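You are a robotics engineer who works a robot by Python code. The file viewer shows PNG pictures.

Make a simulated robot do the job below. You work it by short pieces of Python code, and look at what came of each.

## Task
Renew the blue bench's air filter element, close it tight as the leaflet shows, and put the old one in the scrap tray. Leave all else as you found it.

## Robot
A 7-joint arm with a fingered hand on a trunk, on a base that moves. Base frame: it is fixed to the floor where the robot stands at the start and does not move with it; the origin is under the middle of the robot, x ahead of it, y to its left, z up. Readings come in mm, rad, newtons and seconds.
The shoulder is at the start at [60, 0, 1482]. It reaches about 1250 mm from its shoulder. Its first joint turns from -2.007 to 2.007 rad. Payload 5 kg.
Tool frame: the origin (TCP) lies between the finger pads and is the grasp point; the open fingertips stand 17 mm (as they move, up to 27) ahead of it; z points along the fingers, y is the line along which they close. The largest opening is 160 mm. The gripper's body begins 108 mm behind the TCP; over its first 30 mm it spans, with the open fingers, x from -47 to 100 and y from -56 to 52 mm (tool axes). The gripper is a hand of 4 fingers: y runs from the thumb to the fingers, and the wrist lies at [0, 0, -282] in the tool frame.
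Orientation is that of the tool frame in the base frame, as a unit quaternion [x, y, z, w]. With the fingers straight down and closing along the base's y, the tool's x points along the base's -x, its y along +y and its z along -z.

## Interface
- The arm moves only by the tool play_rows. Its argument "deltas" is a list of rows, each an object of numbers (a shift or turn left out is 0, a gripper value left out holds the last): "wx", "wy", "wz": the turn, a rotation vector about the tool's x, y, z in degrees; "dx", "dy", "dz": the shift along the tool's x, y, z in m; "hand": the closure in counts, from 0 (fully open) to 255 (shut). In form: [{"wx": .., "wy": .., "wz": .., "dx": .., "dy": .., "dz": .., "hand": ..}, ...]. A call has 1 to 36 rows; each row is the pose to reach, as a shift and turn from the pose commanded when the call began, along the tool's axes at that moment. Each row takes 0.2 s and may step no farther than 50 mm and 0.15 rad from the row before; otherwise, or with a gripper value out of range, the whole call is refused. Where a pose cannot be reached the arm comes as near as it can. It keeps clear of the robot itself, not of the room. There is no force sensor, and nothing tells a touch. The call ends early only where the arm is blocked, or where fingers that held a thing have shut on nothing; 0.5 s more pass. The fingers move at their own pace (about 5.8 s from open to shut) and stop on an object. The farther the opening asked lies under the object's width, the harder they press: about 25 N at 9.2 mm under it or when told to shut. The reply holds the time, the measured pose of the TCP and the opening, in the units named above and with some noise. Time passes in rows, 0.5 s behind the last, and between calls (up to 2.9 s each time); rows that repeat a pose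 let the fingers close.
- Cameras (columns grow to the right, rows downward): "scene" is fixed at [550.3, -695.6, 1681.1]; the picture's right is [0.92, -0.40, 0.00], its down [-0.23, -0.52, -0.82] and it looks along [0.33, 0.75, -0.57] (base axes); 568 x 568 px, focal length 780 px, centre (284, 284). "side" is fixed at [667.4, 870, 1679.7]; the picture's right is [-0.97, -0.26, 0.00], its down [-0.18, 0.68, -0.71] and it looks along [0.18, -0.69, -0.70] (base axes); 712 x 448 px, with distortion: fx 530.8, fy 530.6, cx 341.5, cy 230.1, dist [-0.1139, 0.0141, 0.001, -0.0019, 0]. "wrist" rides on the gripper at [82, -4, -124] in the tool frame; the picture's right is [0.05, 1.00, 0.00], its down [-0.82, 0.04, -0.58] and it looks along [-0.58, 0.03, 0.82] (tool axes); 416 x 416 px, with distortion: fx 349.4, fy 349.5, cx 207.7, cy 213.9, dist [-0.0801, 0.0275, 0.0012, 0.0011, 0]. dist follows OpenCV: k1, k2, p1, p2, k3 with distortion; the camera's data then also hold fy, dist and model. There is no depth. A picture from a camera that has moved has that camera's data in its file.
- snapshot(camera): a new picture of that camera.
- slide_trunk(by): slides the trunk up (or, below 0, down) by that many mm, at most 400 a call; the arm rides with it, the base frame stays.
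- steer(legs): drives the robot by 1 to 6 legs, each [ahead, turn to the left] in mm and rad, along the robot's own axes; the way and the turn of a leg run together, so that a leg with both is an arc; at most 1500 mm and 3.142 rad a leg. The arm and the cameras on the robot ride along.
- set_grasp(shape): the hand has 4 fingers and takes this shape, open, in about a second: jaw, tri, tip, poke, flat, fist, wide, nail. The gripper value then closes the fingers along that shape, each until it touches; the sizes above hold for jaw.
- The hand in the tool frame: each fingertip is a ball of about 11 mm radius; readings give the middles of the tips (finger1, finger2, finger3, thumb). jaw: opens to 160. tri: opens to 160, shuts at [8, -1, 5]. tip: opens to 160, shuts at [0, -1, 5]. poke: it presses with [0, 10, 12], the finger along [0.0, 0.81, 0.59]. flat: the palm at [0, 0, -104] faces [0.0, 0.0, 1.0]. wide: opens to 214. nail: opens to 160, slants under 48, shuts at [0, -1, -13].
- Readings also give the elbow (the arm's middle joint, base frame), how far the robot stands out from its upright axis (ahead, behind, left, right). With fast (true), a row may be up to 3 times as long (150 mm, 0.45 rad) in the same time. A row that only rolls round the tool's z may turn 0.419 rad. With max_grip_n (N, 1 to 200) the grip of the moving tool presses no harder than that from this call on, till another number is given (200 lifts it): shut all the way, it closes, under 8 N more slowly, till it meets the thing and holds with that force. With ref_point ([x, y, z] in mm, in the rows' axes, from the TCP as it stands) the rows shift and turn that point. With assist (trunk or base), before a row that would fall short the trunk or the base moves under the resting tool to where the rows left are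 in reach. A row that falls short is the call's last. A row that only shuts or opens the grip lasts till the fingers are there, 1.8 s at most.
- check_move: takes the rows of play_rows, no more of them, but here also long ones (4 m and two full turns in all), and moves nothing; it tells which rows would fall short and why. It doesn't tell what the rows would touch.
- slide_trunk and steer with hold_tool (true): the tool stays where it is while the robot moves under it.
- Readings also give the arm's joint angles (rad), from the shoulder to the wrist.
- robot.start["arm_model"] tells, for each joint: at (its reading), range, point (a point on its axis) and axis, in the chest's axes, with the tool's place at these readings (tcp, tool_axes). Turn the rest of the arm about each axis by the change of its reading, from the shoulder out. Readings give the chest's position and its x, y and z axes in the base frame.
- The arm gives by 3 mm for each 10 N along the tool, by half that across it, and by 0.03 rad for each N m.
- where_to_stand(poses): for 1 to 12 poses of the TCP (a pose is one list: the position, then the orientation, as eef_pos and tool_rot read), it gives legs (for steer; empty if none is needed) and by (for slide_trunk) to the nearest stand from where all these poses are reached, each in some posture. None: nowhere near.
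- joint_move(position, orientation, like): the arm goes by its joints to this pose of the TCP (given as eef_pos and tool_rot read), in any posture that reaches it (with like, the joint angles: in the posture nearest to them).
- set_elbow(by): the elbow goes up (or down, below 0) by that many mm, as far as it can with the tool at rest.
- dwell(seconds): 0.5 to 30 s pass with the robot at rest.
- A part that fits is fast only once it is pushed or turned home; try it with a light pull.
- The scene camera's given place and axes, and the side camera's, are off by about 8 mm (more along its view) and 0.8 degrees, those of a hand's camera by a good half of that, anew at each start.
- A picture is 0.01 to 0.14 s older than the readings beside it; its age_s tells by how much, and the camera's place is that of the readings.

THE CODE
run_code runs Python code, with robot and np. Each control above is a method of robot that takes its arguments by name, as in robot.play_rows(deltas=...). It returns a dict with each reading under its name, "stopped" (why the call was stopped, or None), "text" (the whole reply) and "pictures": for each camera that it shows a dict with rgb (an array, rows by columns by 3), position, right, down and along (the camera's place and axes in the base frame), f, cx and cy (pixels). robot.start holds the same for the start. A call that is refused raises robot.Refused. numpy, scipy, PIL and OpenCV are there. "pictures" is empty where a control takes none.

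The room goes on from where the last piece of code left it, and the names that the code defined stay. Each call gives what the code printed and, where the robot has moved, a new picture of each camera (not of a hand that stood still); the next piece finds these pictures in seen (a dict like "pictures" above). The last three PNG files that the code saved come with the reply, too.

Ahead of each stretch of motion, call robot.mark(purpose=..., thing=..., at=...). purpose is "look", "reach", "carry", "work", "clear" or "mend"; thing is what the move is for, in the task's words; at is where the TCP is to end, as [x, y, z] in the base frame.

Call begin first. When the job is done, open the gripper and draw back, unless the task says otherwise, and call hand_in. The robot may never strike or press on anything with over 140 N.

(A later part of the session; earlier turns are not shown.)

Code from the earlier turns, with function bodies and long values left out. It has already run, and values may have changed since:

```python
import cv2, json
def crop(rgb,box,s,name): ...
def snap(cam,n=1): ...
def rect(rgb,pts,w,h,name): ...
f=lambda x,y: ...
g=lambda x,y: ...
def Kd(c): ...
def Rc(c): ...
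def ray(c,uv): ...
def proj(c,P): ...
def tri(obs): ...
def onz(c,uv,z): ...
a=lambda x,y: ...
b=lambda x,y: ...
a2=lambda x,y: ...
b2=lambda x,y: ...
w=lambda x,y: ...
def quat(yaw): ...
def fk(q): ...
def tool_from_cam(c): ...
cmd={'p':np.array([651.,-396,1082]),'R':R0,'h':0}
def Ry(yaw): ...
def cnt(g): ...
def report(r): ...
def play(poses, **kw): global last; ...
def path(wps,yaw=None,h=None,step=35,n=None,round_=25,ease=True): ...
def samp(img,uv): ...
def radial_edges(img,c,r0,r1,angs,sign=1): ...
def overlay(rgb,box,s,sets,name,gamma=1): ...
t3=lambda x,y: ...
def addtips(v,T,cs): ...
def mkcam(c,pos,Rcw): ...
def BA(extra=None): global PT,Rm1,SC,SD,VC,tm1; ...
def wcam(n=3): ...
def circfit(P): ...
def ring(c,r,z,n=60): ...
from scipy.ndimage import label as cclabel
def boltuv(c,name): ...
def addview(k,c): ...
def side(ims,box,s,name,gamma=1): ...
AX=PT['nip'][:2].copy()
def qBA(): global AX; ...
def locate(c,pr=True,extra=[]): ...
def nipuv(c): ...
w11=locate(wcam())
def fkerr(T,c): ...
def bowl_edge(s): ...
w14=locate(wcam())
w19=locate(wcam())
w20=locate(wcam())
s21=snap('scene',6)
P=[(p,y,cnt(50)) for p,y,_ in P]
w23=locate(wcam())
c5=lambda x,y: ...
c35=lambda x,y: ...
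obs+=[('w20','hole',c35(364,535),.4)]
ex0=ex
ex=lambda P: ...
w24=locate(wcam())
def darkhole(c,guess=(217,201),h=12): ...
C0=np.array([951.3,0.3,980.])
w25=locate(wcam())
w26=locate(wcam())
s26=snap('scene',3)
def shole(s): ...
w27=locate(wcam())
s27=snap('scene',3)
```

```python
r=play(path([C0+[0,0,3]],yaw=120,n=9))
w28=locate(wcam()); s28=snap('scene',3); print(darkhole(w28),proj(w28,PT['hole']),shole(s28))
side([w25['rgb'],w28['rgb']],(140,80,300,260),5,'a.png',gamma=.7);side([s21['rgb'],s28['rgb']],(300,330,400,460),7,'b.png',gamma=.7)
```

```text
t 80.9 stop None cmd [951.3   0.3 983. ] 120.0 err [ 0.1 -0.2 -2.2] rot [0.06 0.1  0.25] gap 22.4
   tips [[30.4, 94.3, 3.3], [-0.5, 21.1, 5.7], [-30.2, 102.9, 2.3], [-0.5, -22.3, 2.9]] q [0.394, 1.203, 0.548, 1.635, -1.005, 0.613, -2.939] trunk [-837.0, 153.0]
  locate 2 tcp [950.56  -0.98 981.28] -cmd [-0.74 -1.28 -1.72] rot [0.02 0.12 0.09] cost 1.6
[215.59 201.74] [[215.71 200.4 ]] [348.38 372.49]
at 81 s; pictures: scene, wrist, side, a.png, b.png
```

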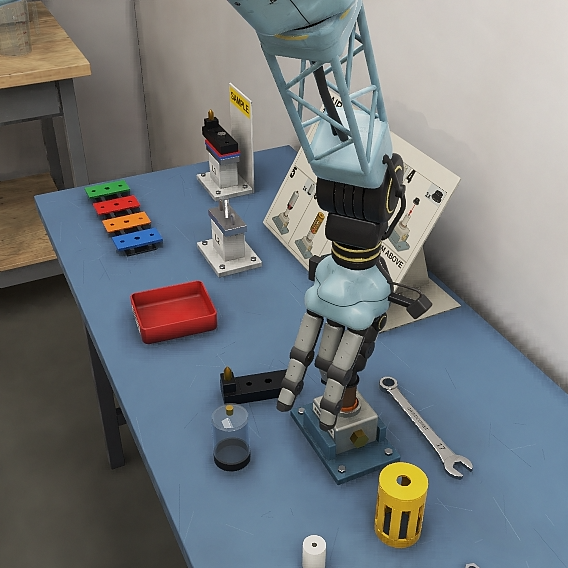

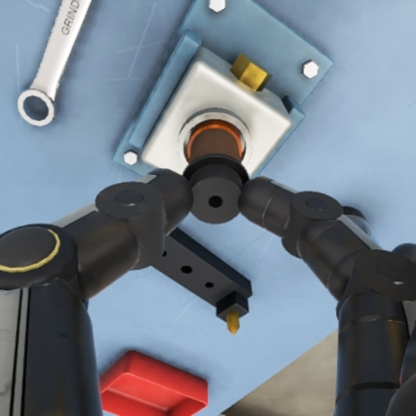

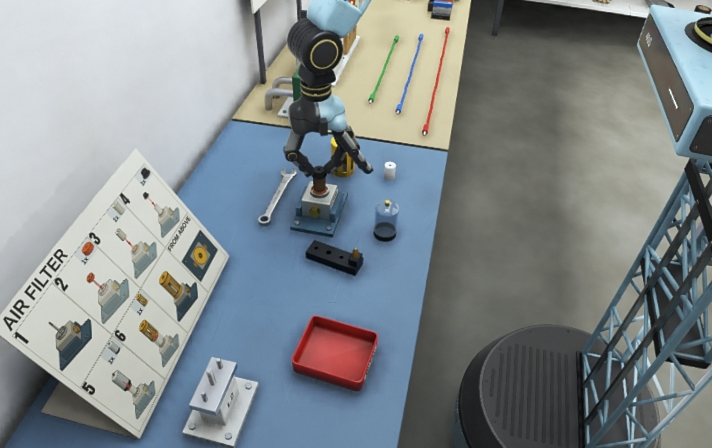

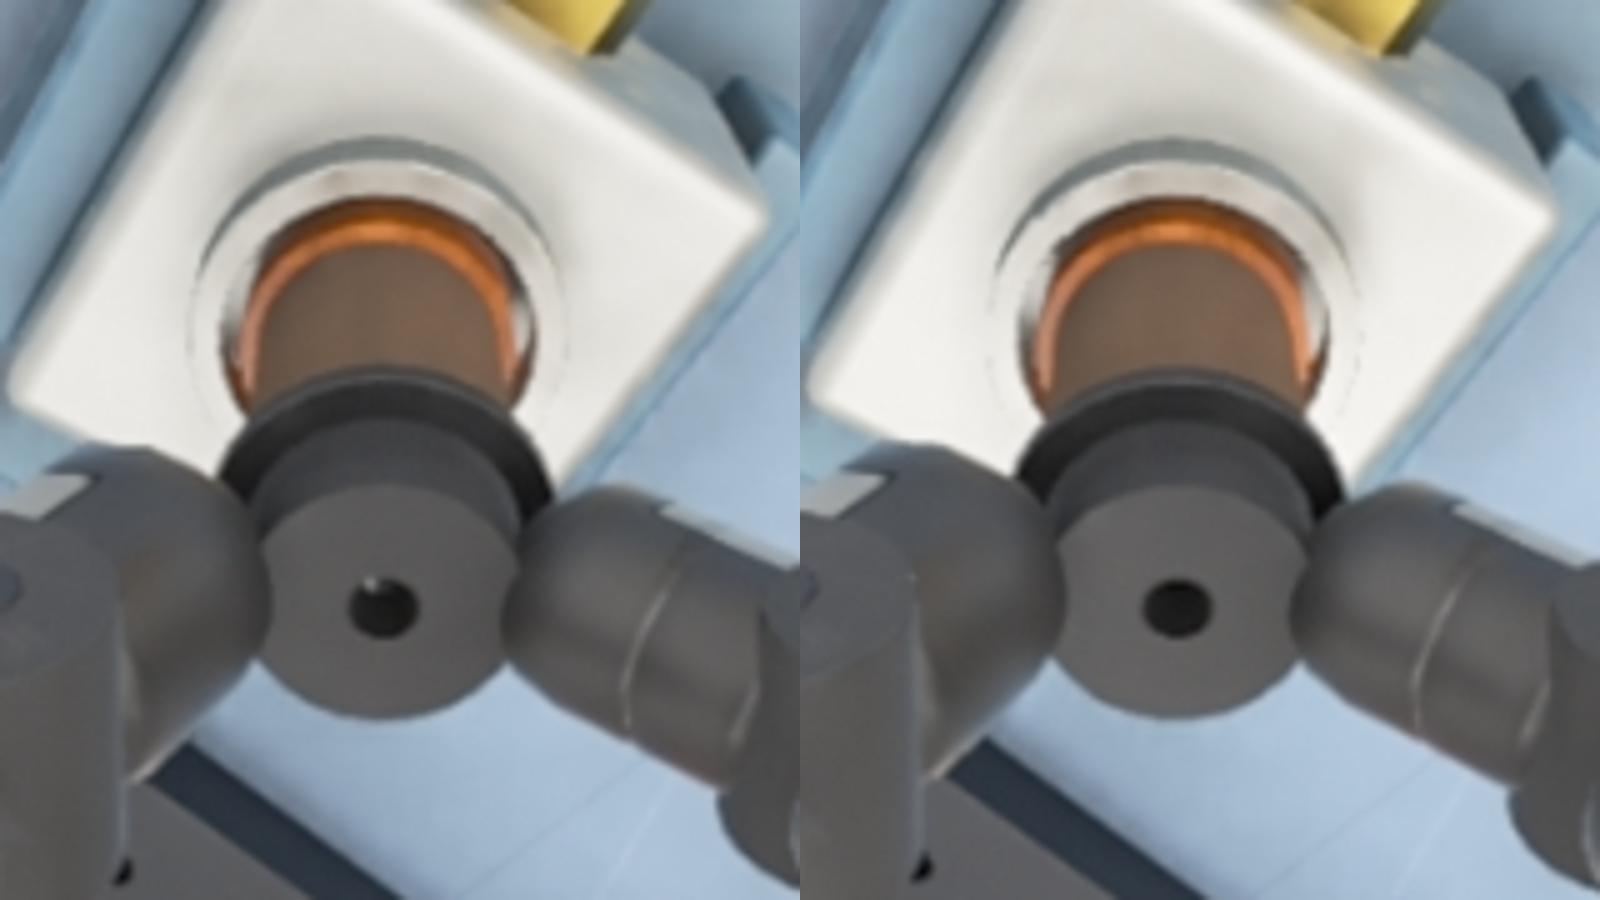

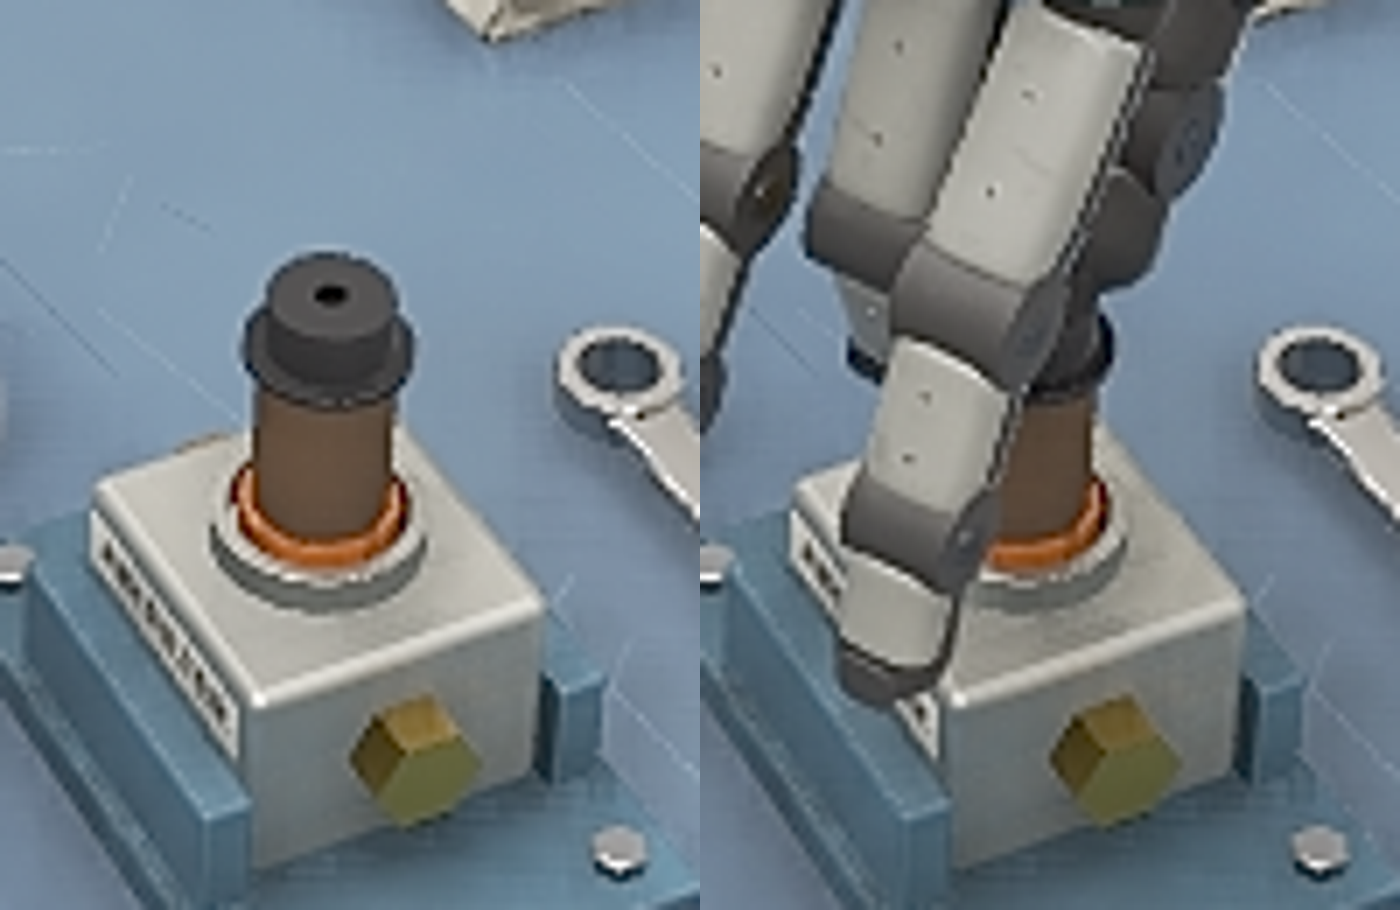

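```python
def rise(c):
    uv=darkhole(c); zs=np.arange(-3,15,.02); U=proj(c,PT['hole']+np.c_[0*zs,0*zs,zs]); i=np.argmin(abs(U[:,1]-uv[1])); return round(zs[i],2),uv,round(uv[0]-U[i,0],2)
print([rise(c) for c in (w24,w25,w26,w27,w28)])
def regrip(p,yaw1,gap):
    y0=cmd['yaw']; n=int(np.ceil(abs(yaw1-y0)/22.5)); p0=cmd['p'].copy()
    return play([(p0,y0,cnt(gap))]+[(p0+(p-p0)*k/n,y0+(yaw1-y0)*k/n,None) for k in range(1,n+1)]+[(p,yaw1,255)])
C1=C0+[0,0,0.7]
r=regrip(C1,-295,40)
w29=locate(wcam()); print(rise(w29))
P=path([C1+[0,0,1.2]],yaw=120,n=24)
P=[(p+[0,0,2.2*max(0,(i-18)/5)],y,h) for i,(p,y,h) in enumerate(P)]
r=play(P)
w30=locate(wcam()); s30=snap('scene',3); print(rise(w30))
side([w29['rgb'],w30['rgb']],(140,80,300,260),5,'a.png',gamma=.7);side([s28['rgb'],s30['rgb']],(300,330,400,460),7,'b.png',gamma=.7)
```

```text
[(np.float64(0.72), array([217.62, 201.08]), np.float64(-0.03)), (np.float64(0.3), array([216.84, 201.88]), np.float64(0.21)), (np.float64(0.02), array([215.03, 201.9 ]), np.float64(-0.53)), (np.float64(0.74), array([214.91, 200.  ]), np.float64(-0.48)), (np.float64(1.12), array([215.59, 201.74]), np.float64(-0.14))]
Traceback (most recent call last):
  File "code29", line 9, in <module>
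    r=regrip(C1,-295,40)
  File "code29", line 7, in regrip
    return play([(p0,y0,cnt(gap))]+[(p0+(p-p0)*k/n,y0+(yaw1-y0)*k/n,None) for k in range(1,n+1)]+[(p,yaw1,255)])
  File "code6", line 30, in play
    r=robot.play_rows(deltas=rows,**kw)
Refused: 415.0 is not a number from -400 to 400
at 81 s; pictures: none, as the robot has not moved
```

```python
r=regrip(C1,-279,40)
w29=locate(wcam()); print(rise(w29))
P=path([C1+[0,0,1.2]],yaw=120,n=24)
P=[(p+[0,0,2.2*max(0,(i-18)/5)],y,h) for i,(p,y,h) in enumerate(P)]
r=play(P)
w30=locate(wcam()); s30=snap('scene',3); print(rise(w30))
side([w29['rgb'],w30['rgb']],(140,80,300,260),5,'a.png',gamma=.7);side([s28['rgb'],s30['rgb']],(300,330,400,460),7,'b.png',gamma=.7)
```

```text
t 88.1 stop None cmd [951.3   0.3 980.7] -279 err [-1.2 -0.7 -1.3] rot [-0.07  0.09 -0.08] gap 21.5
   tips [[29.6, 109.2, -3.4], [-0.5, 20.0, 6.8], [-30.7, 109.0, -2.9], [-0.5, -22.3, 2.9]] q [-0.56, 1.333, -0.803, 1.634, 1.299, 0.812, 2.435] trunk [-837.0, 153.0]
  locate 1 tcp [949.61   0.57 979.4 ] -cmd [-1.69  0.27 -1.3 ] rot [-0.06  0.1  -0.08] cost 0.6
(np.float64(0.44), array([214.65, 200.38]), np.float64(-0.04))
t 93.4 stop None cmd [951.3   0.3 984.1] 120.0 err [-1.4  0.5 -3.5] rot [-0.1   0.06  0.51] gap 21.2
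   tips [[29.8, 99.8, 3.4], [-0.5, 20.0, 6.8], [-30.0, 94.8, 5.5], [-0.5, -22.3, 2.9]] q [0.367, 1.19, 0.508, 1.637, -0.96, 0.588, -2.965] trunk [-837.0, 153.0]
  locate 2 tcp [949.02  -0.15 981.54] -cmd [-2.28 -0.45 -2.56] rot [-0.13  0.08  0.26] cost 2.4
(np.float64(2.86), array([214.77, 200.67]), np.float64(0.82))
at 93 s; pictures: scene, wrist, side, a.png, b.png
```

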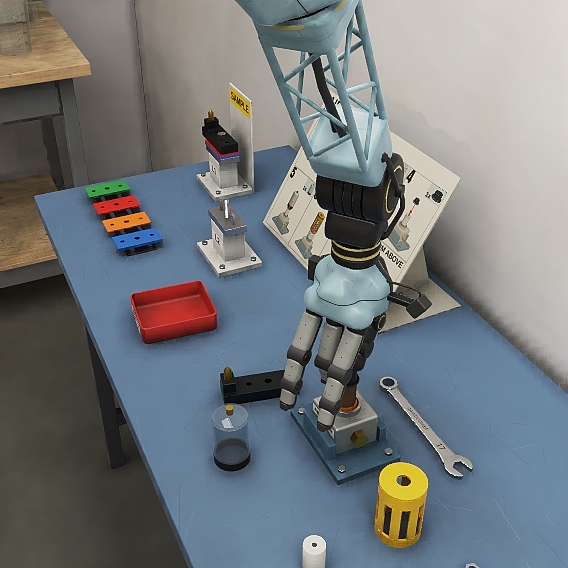

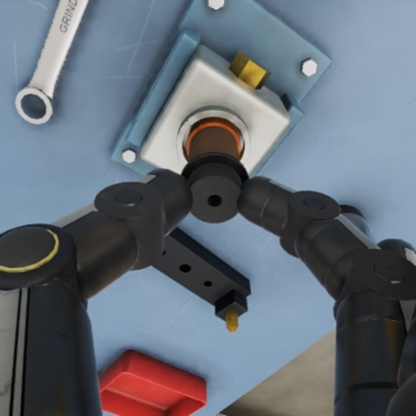

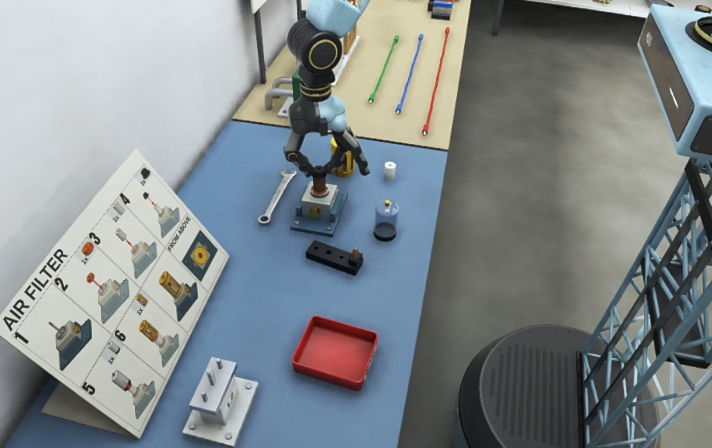

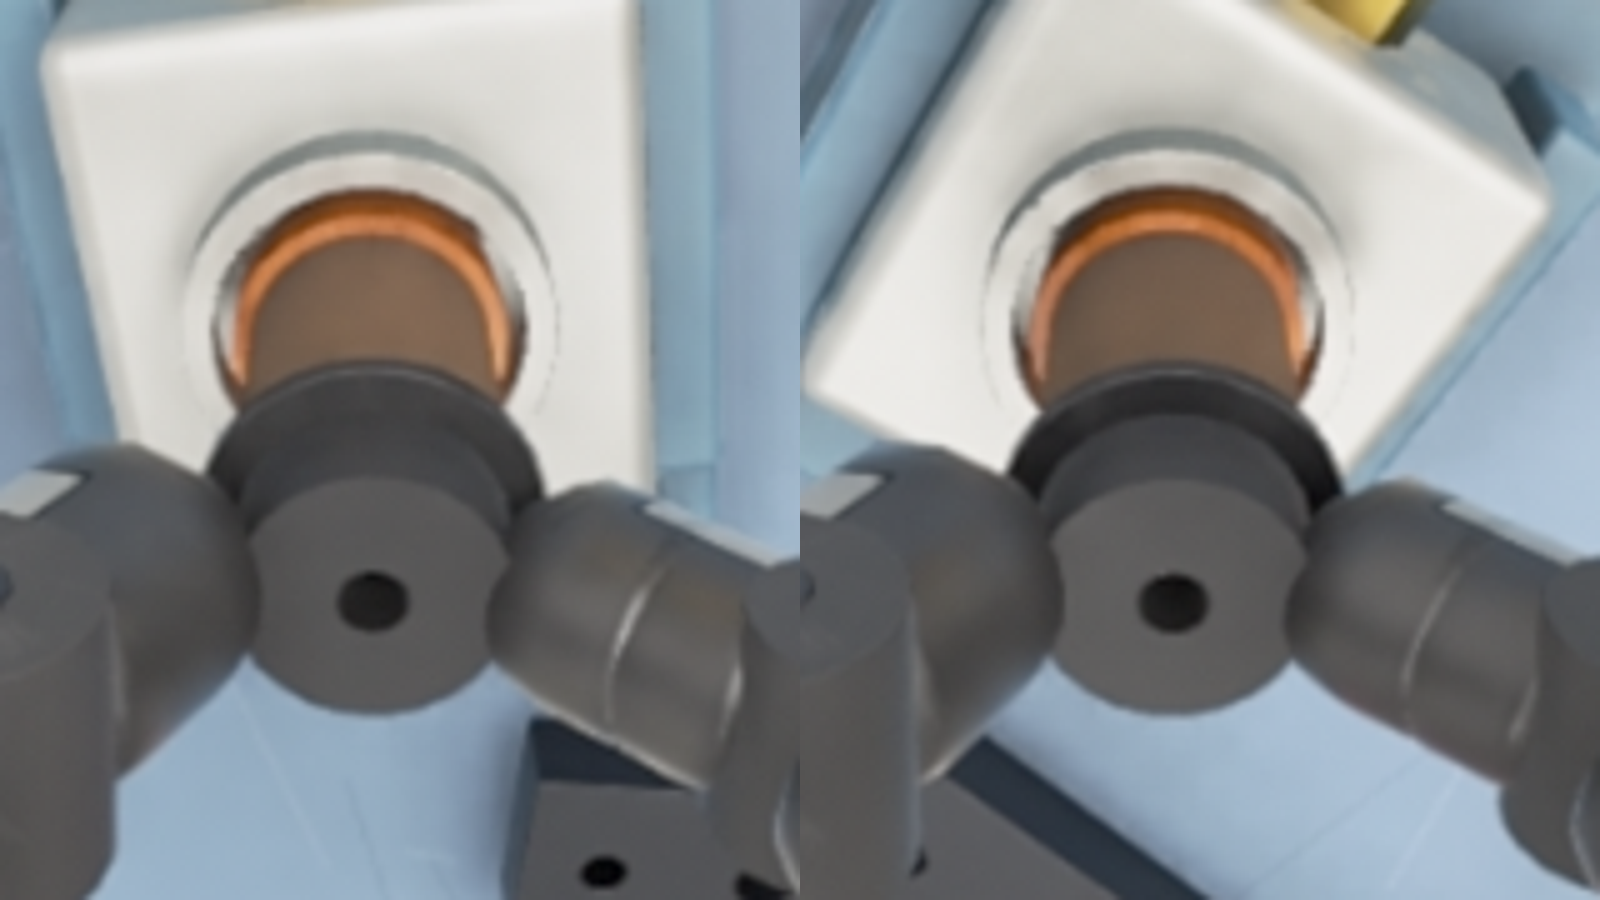

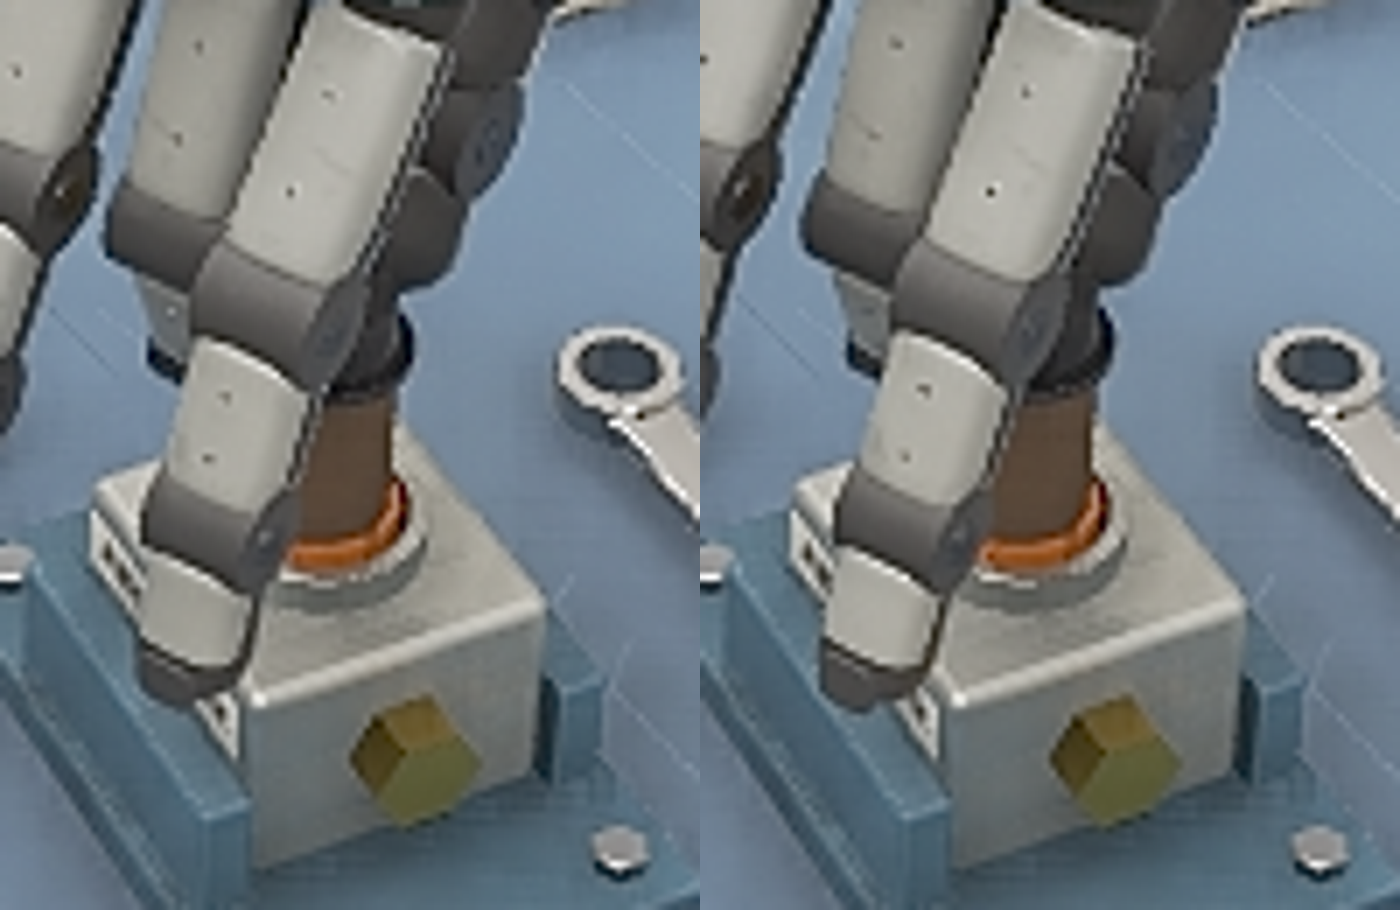

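```python
r=play(path([cmd['p']+[0,0,2.2]],n=2))
w31=locate(wcam()); s31=snap('scene',3); print(rise(w31))
side([w30['rgb'],w31['rgb']],(140,80,300,260),5,'a.png',gamma=.7);side([s30['rgb'],s31['rgb']],(300,330,400,460),7,'b.png',gamma=.7)
```

```text
t 94.2 stop None cmd [951.3   0.3 986.3] 120.0 err [-0.2 -0.4 -3.1] rot [-0.11 -0.2   0.41] gap 21.0
   tips [[29.8, 99.8, 3.4], [-0.2, 21.0, 7.0], [-30.0, 94.8, 5.5], [0.3, -21.3, 2.9]] q [0.405, 1.204, 0.564, 1.642, -1.031, 0.62, -2.92] trunk [-837.0, 153.0]
  locate 2 tcp [950.4   -0.2  983.69] -cmd [-0.9  -0.5  -2.61] rot [-0.11 -0.19  0.47] cost 0.4
(np.float64(2.74), array([215.88, 199.47]), np.float64(-0.54))
at 94 s; pictures: scene, wrist, side, a.png, b.png
```

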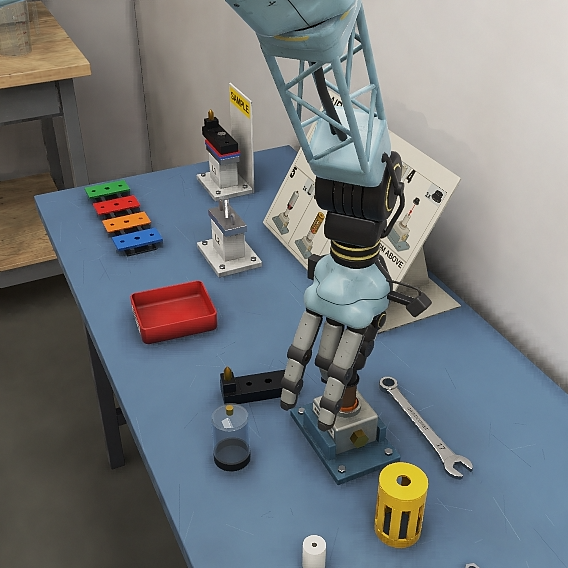

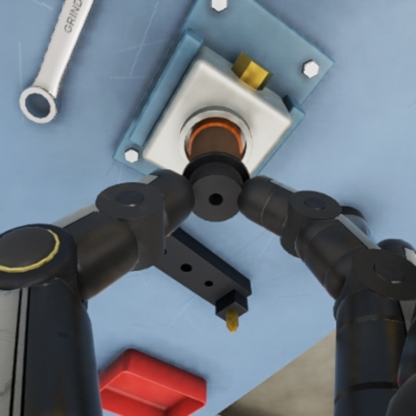

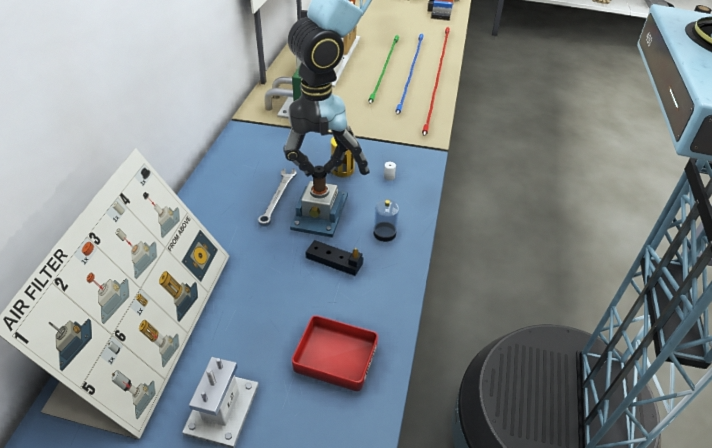

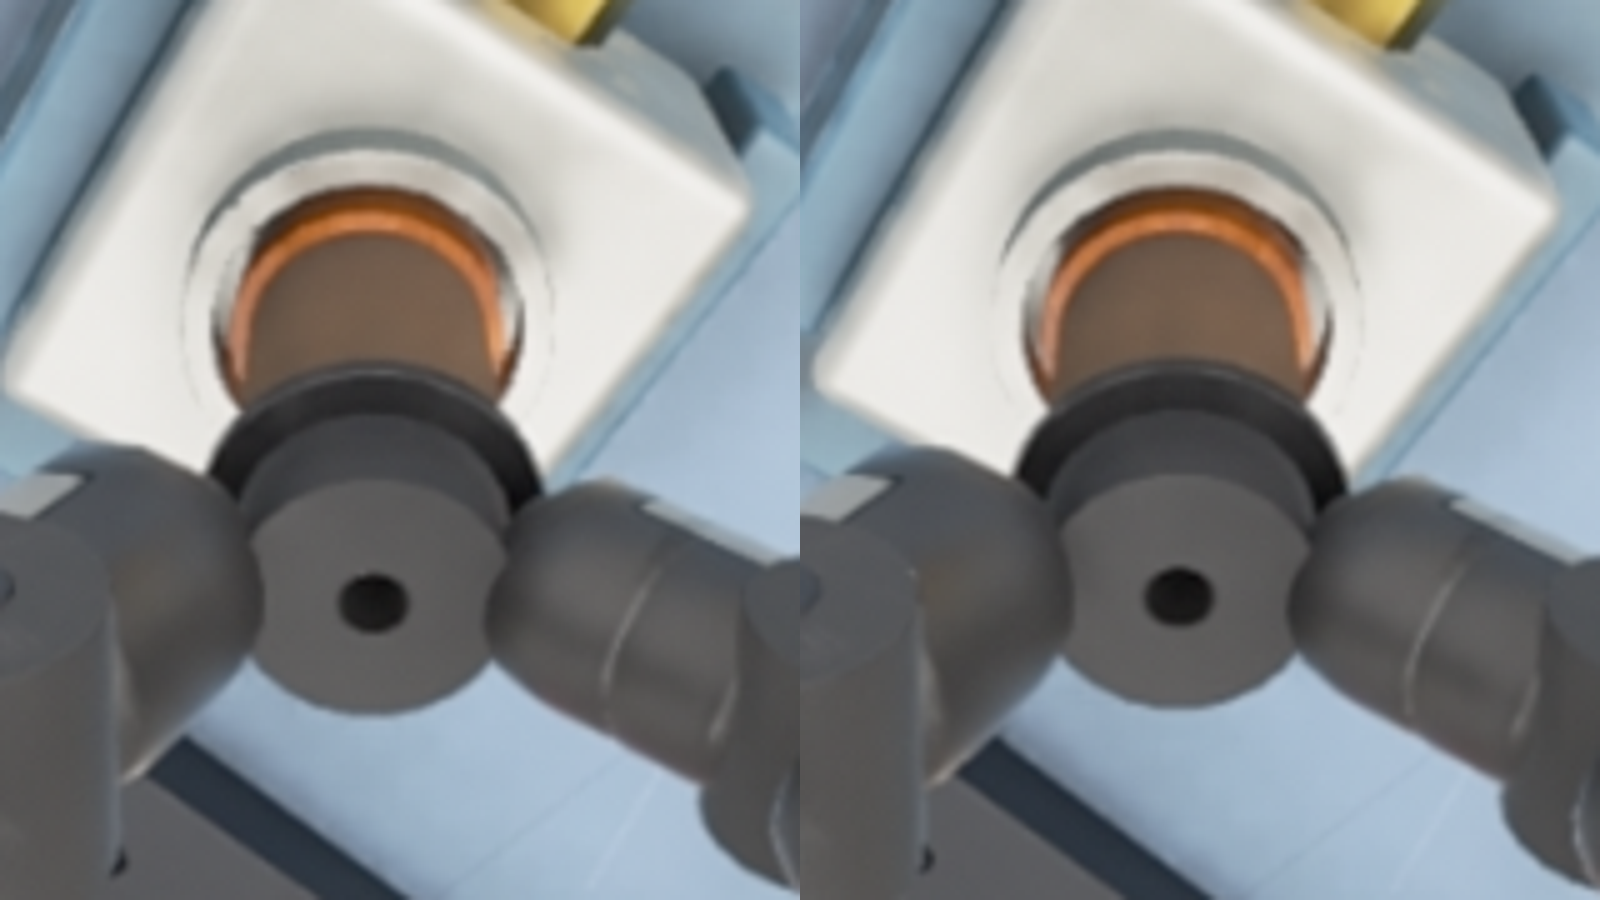

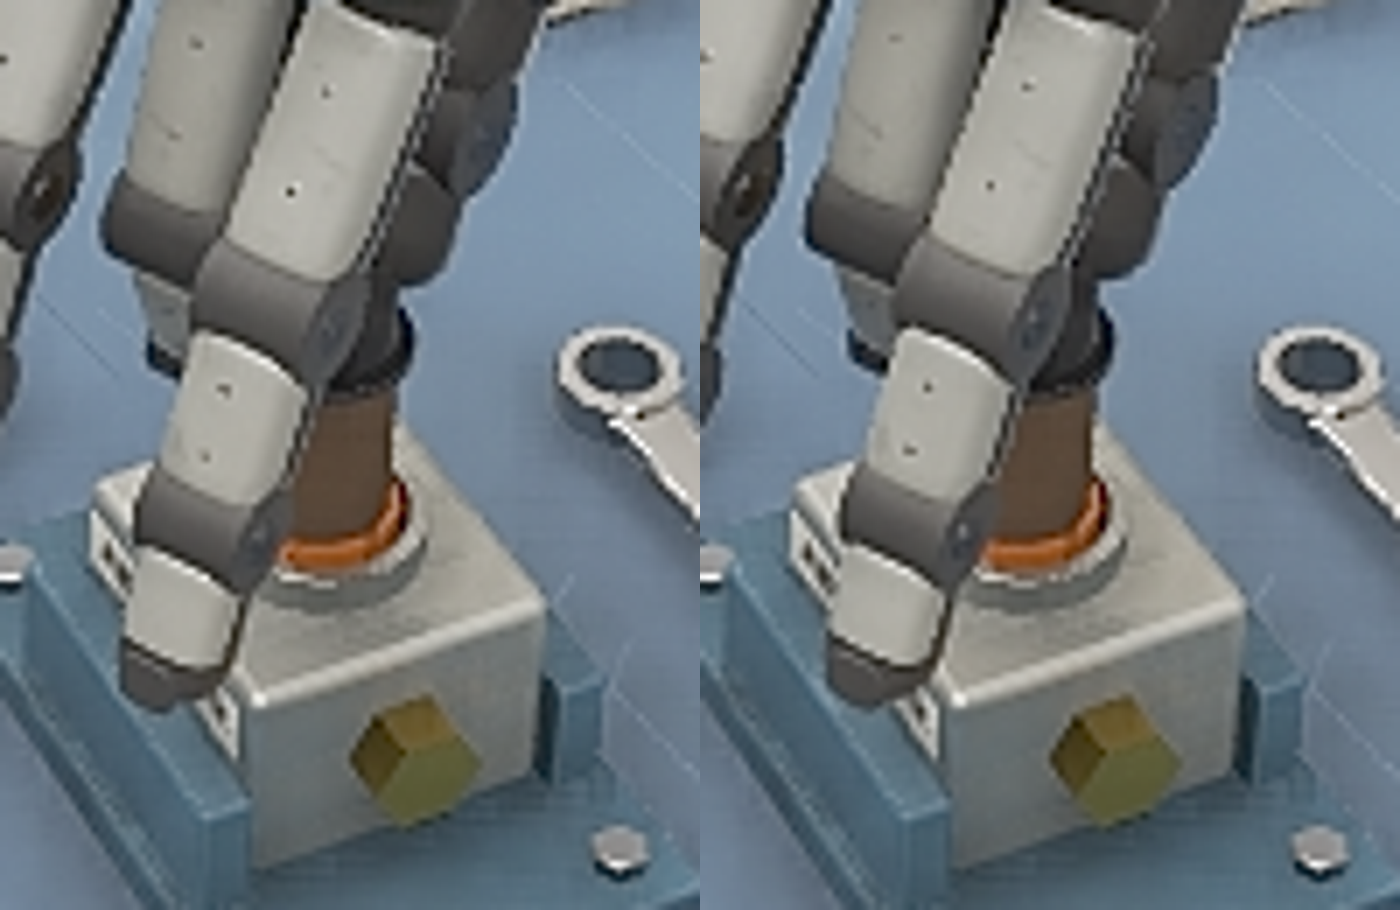

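```python
def flange(s):
    vv=np.arange(378,394,.02)
    v=np.array([samp(s['rgb'][:,:,0],np.c_[np.full(len(vv),u),vv]) for u in (349,350,351)]).mean(0)
    i=np.argmin(v); lo=v[i]; hi=v[-100:].mean(); j=len(v)-1-np.argmax(v[::-1]<(lo+hi)/2); return round(vv[j],2)
print([flange(s) for s in (s21,s26,s28,s30,s31)])
C2=C0+[0,0,2.2]
r=regrip(C2,-279,40)
w32=locate(wcam()); print(rise(w32))
r=play(path([C2+[0,0,3.0]],yaw=-120,n=11))
w33=locate(wcam()); s33=snap('scene',3); print(rise(w33),flange(s33))
side([w32['rgb'],w33['rgb']],(140,80,300,260),5,'a.png',gamma=.7);side([s21['rgb'],s33['rgb']],(300,330,400,460),7,'b.png',gamma=.7)
```

```text
[np.float64(388.72), np.float64(387.36), np.float64(387.78), np.float64(386.8), np.float64(386.8)]
t 101.4 stop None cmd [951.3   0.3 982.2] -279 err [-1.3 -0.3 -0.4] rot [-0.06  0.25  0.08] gap 20.6
   tips [[29.6, 109.3, -4.2], [0.0, 19.5, 6.4], [-29.1, 108.7, -3.2], [0.3, -22.2, 4.3]] q [-0.567, 1.34, -0.817, 1.634, 1.311, 0.826, 2.424] trunk [-837.0, 153.0]
  locate 1 tcp [949.66   0.47 981.78] -cmd [-1.64  0.17 -0.42] rot [-0.05  0.26  0.08] cost 0.2
(np.float64(2.82), array([214.63, 200.56]), np.float64(-0.18))
t 104.2 stop None cmd [951.3   0.3 985.2] -120.0 err [-0.8 -1.3 -1.4] rot [-0.04 -0.16  0.1 ] gap 20.6
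   tips [[29.9, 93.2, 4.0], [0.0, 19.5, 6.4], [-30.1, 95.3, 4.7], [0.3, -22.2, 4.3]] q [-0.318, 1.162, -0.436, 1.642, 0.86, 0.539, -0.127] trunk [-837.0, 153.0]
  locate 2 tcp [950.82  -0.29 982.36] -cmd [-0.48 -0.59 -2.84] rot [-0.02 -0.16  0.04] cost 1.5
(np.float64(2.58), array([214.35, 200.81]), np.float64(-0.57)) 387.12
at 104 s; pictures: scene, wrist, side, a.png, b.png
```

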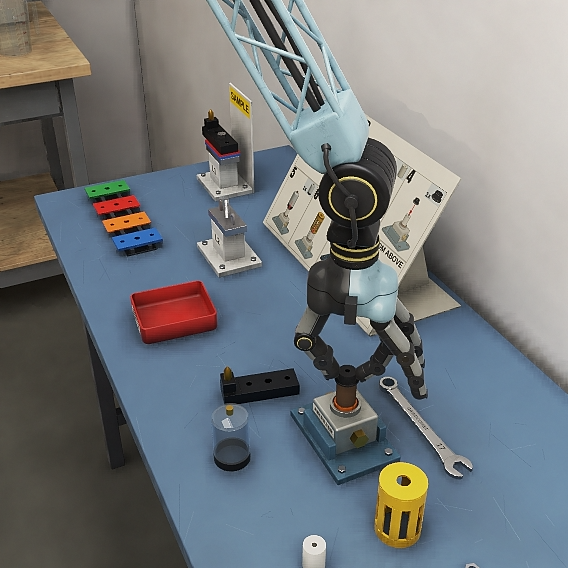

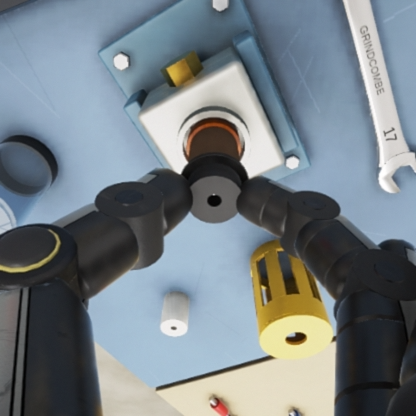

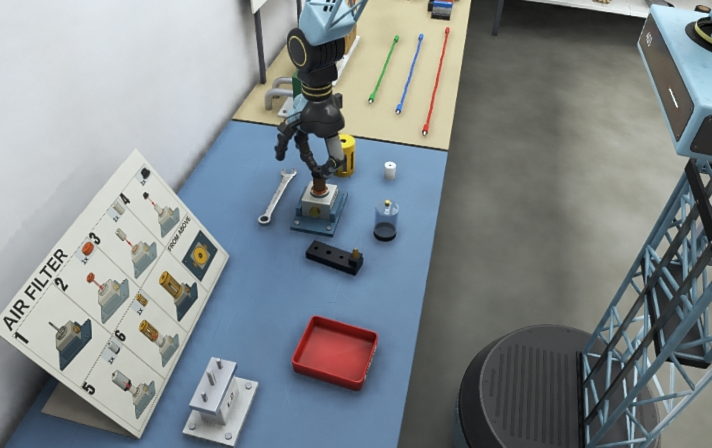

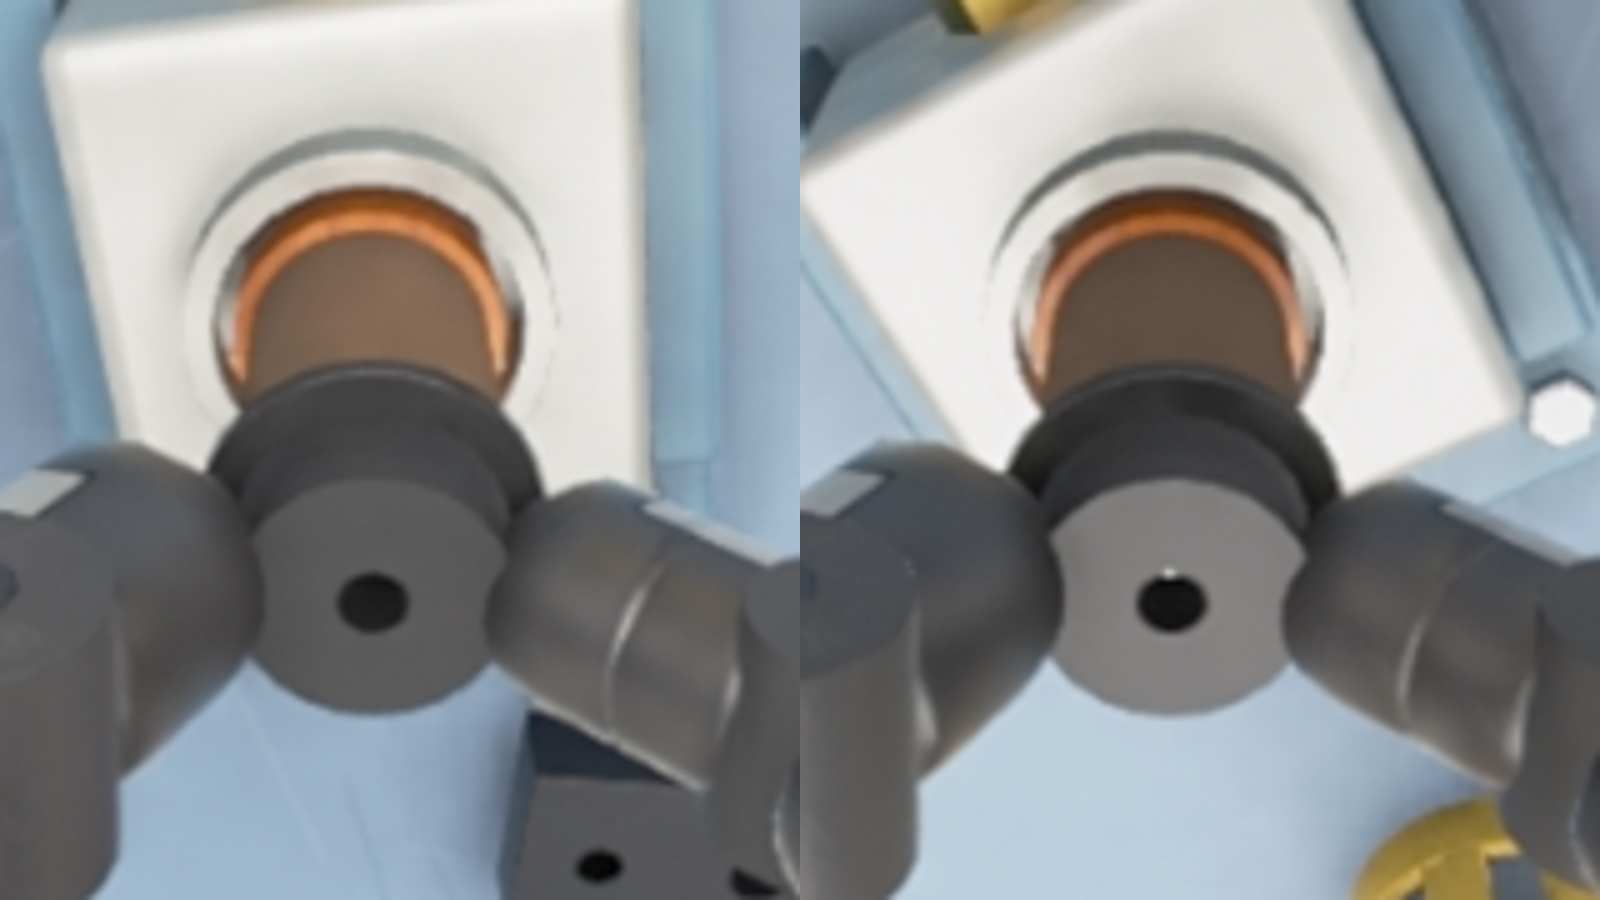

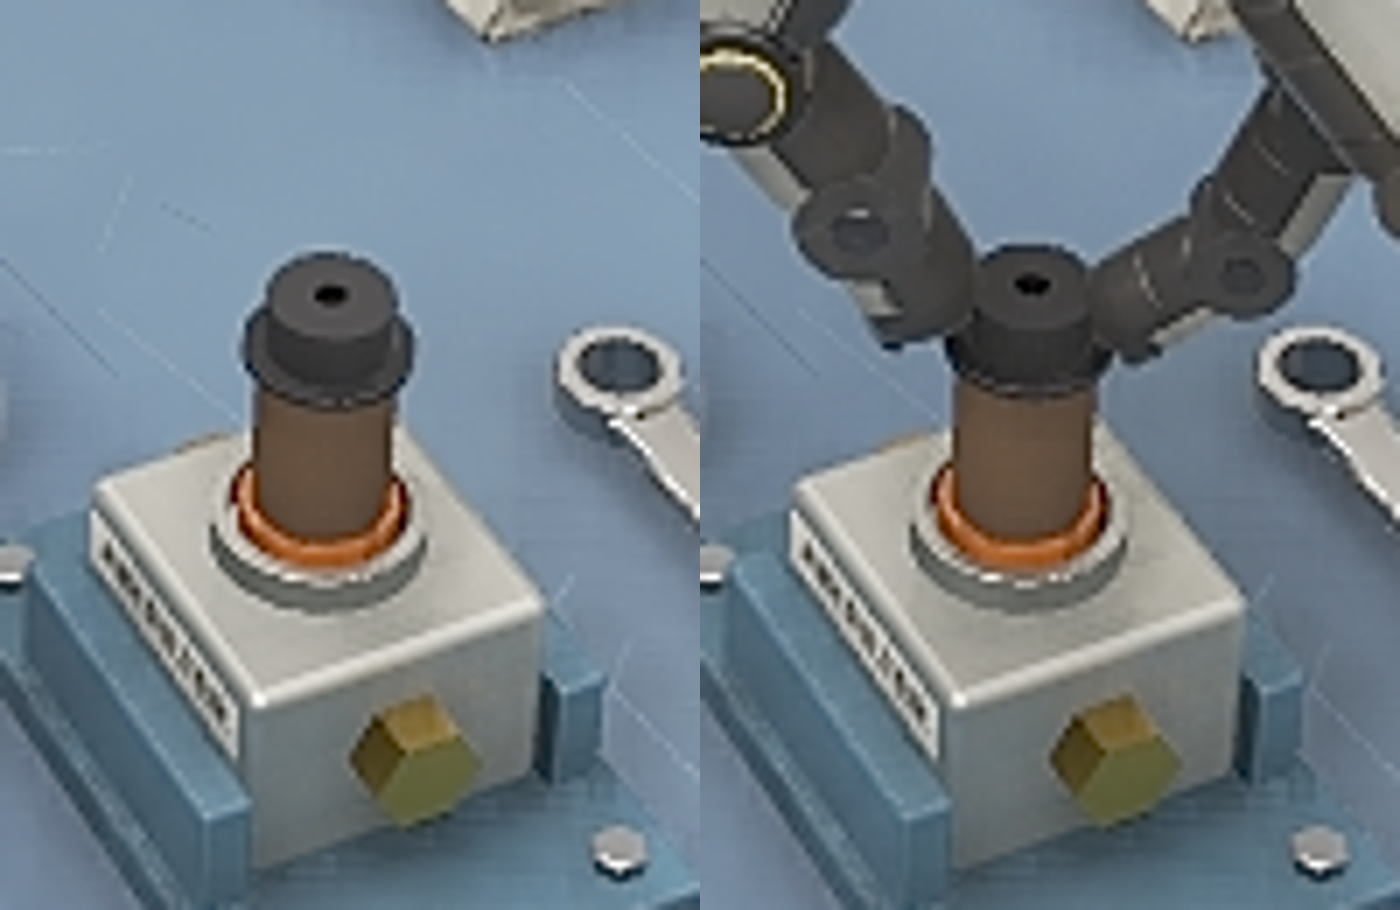

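```python
print(shole(s21),shole(s33))
r=play(path([C2+[0,0,4.2]],yaw=70,n=13))
w34=locate(wcam()); s34=snap('scene',3); print(rise(w34),flange(s34),shole(s34))
side([w33['rgb'],w34['rgb']],(140,80,300,260),5,'a.png',gamma=.7);side([s33['rgb'],s34['rgb']],(300,330,400,460),7,'b.png',gamma=.7)
```

```text
[347.38 371.95] [347.46 370.71]
t 107.3 stop None cmd [951.3   0.3 986.4] 70.0 err [-0.6  0.8 -0.5] rot [-0.07  0.09  0.46] gap 21.2
   tips [[29.9, 93.2, 4.0], [0.0, 19.5, 6.4], [-30.5, 93.9, 5.3], [0.3, -21.4, 2.8]] q [0.141, 1.107, 0.194, 1.639, -0.419, 0.44, -2.471] trunk [-837.0, 153.0]
  locate 2 tcp [950.15   0.21 985.78] -cmd [-1.15 -0.09 -0.62] rot [-0.07  0.11  0.21] cost 1.5
(np.float64(6.24), array([214.96, 200.32]), np.float64(-0.84)) 386.94 [347.88 368.8 ]
at 107 s; pictures: scene, wrist, side, a.png, b.png
```

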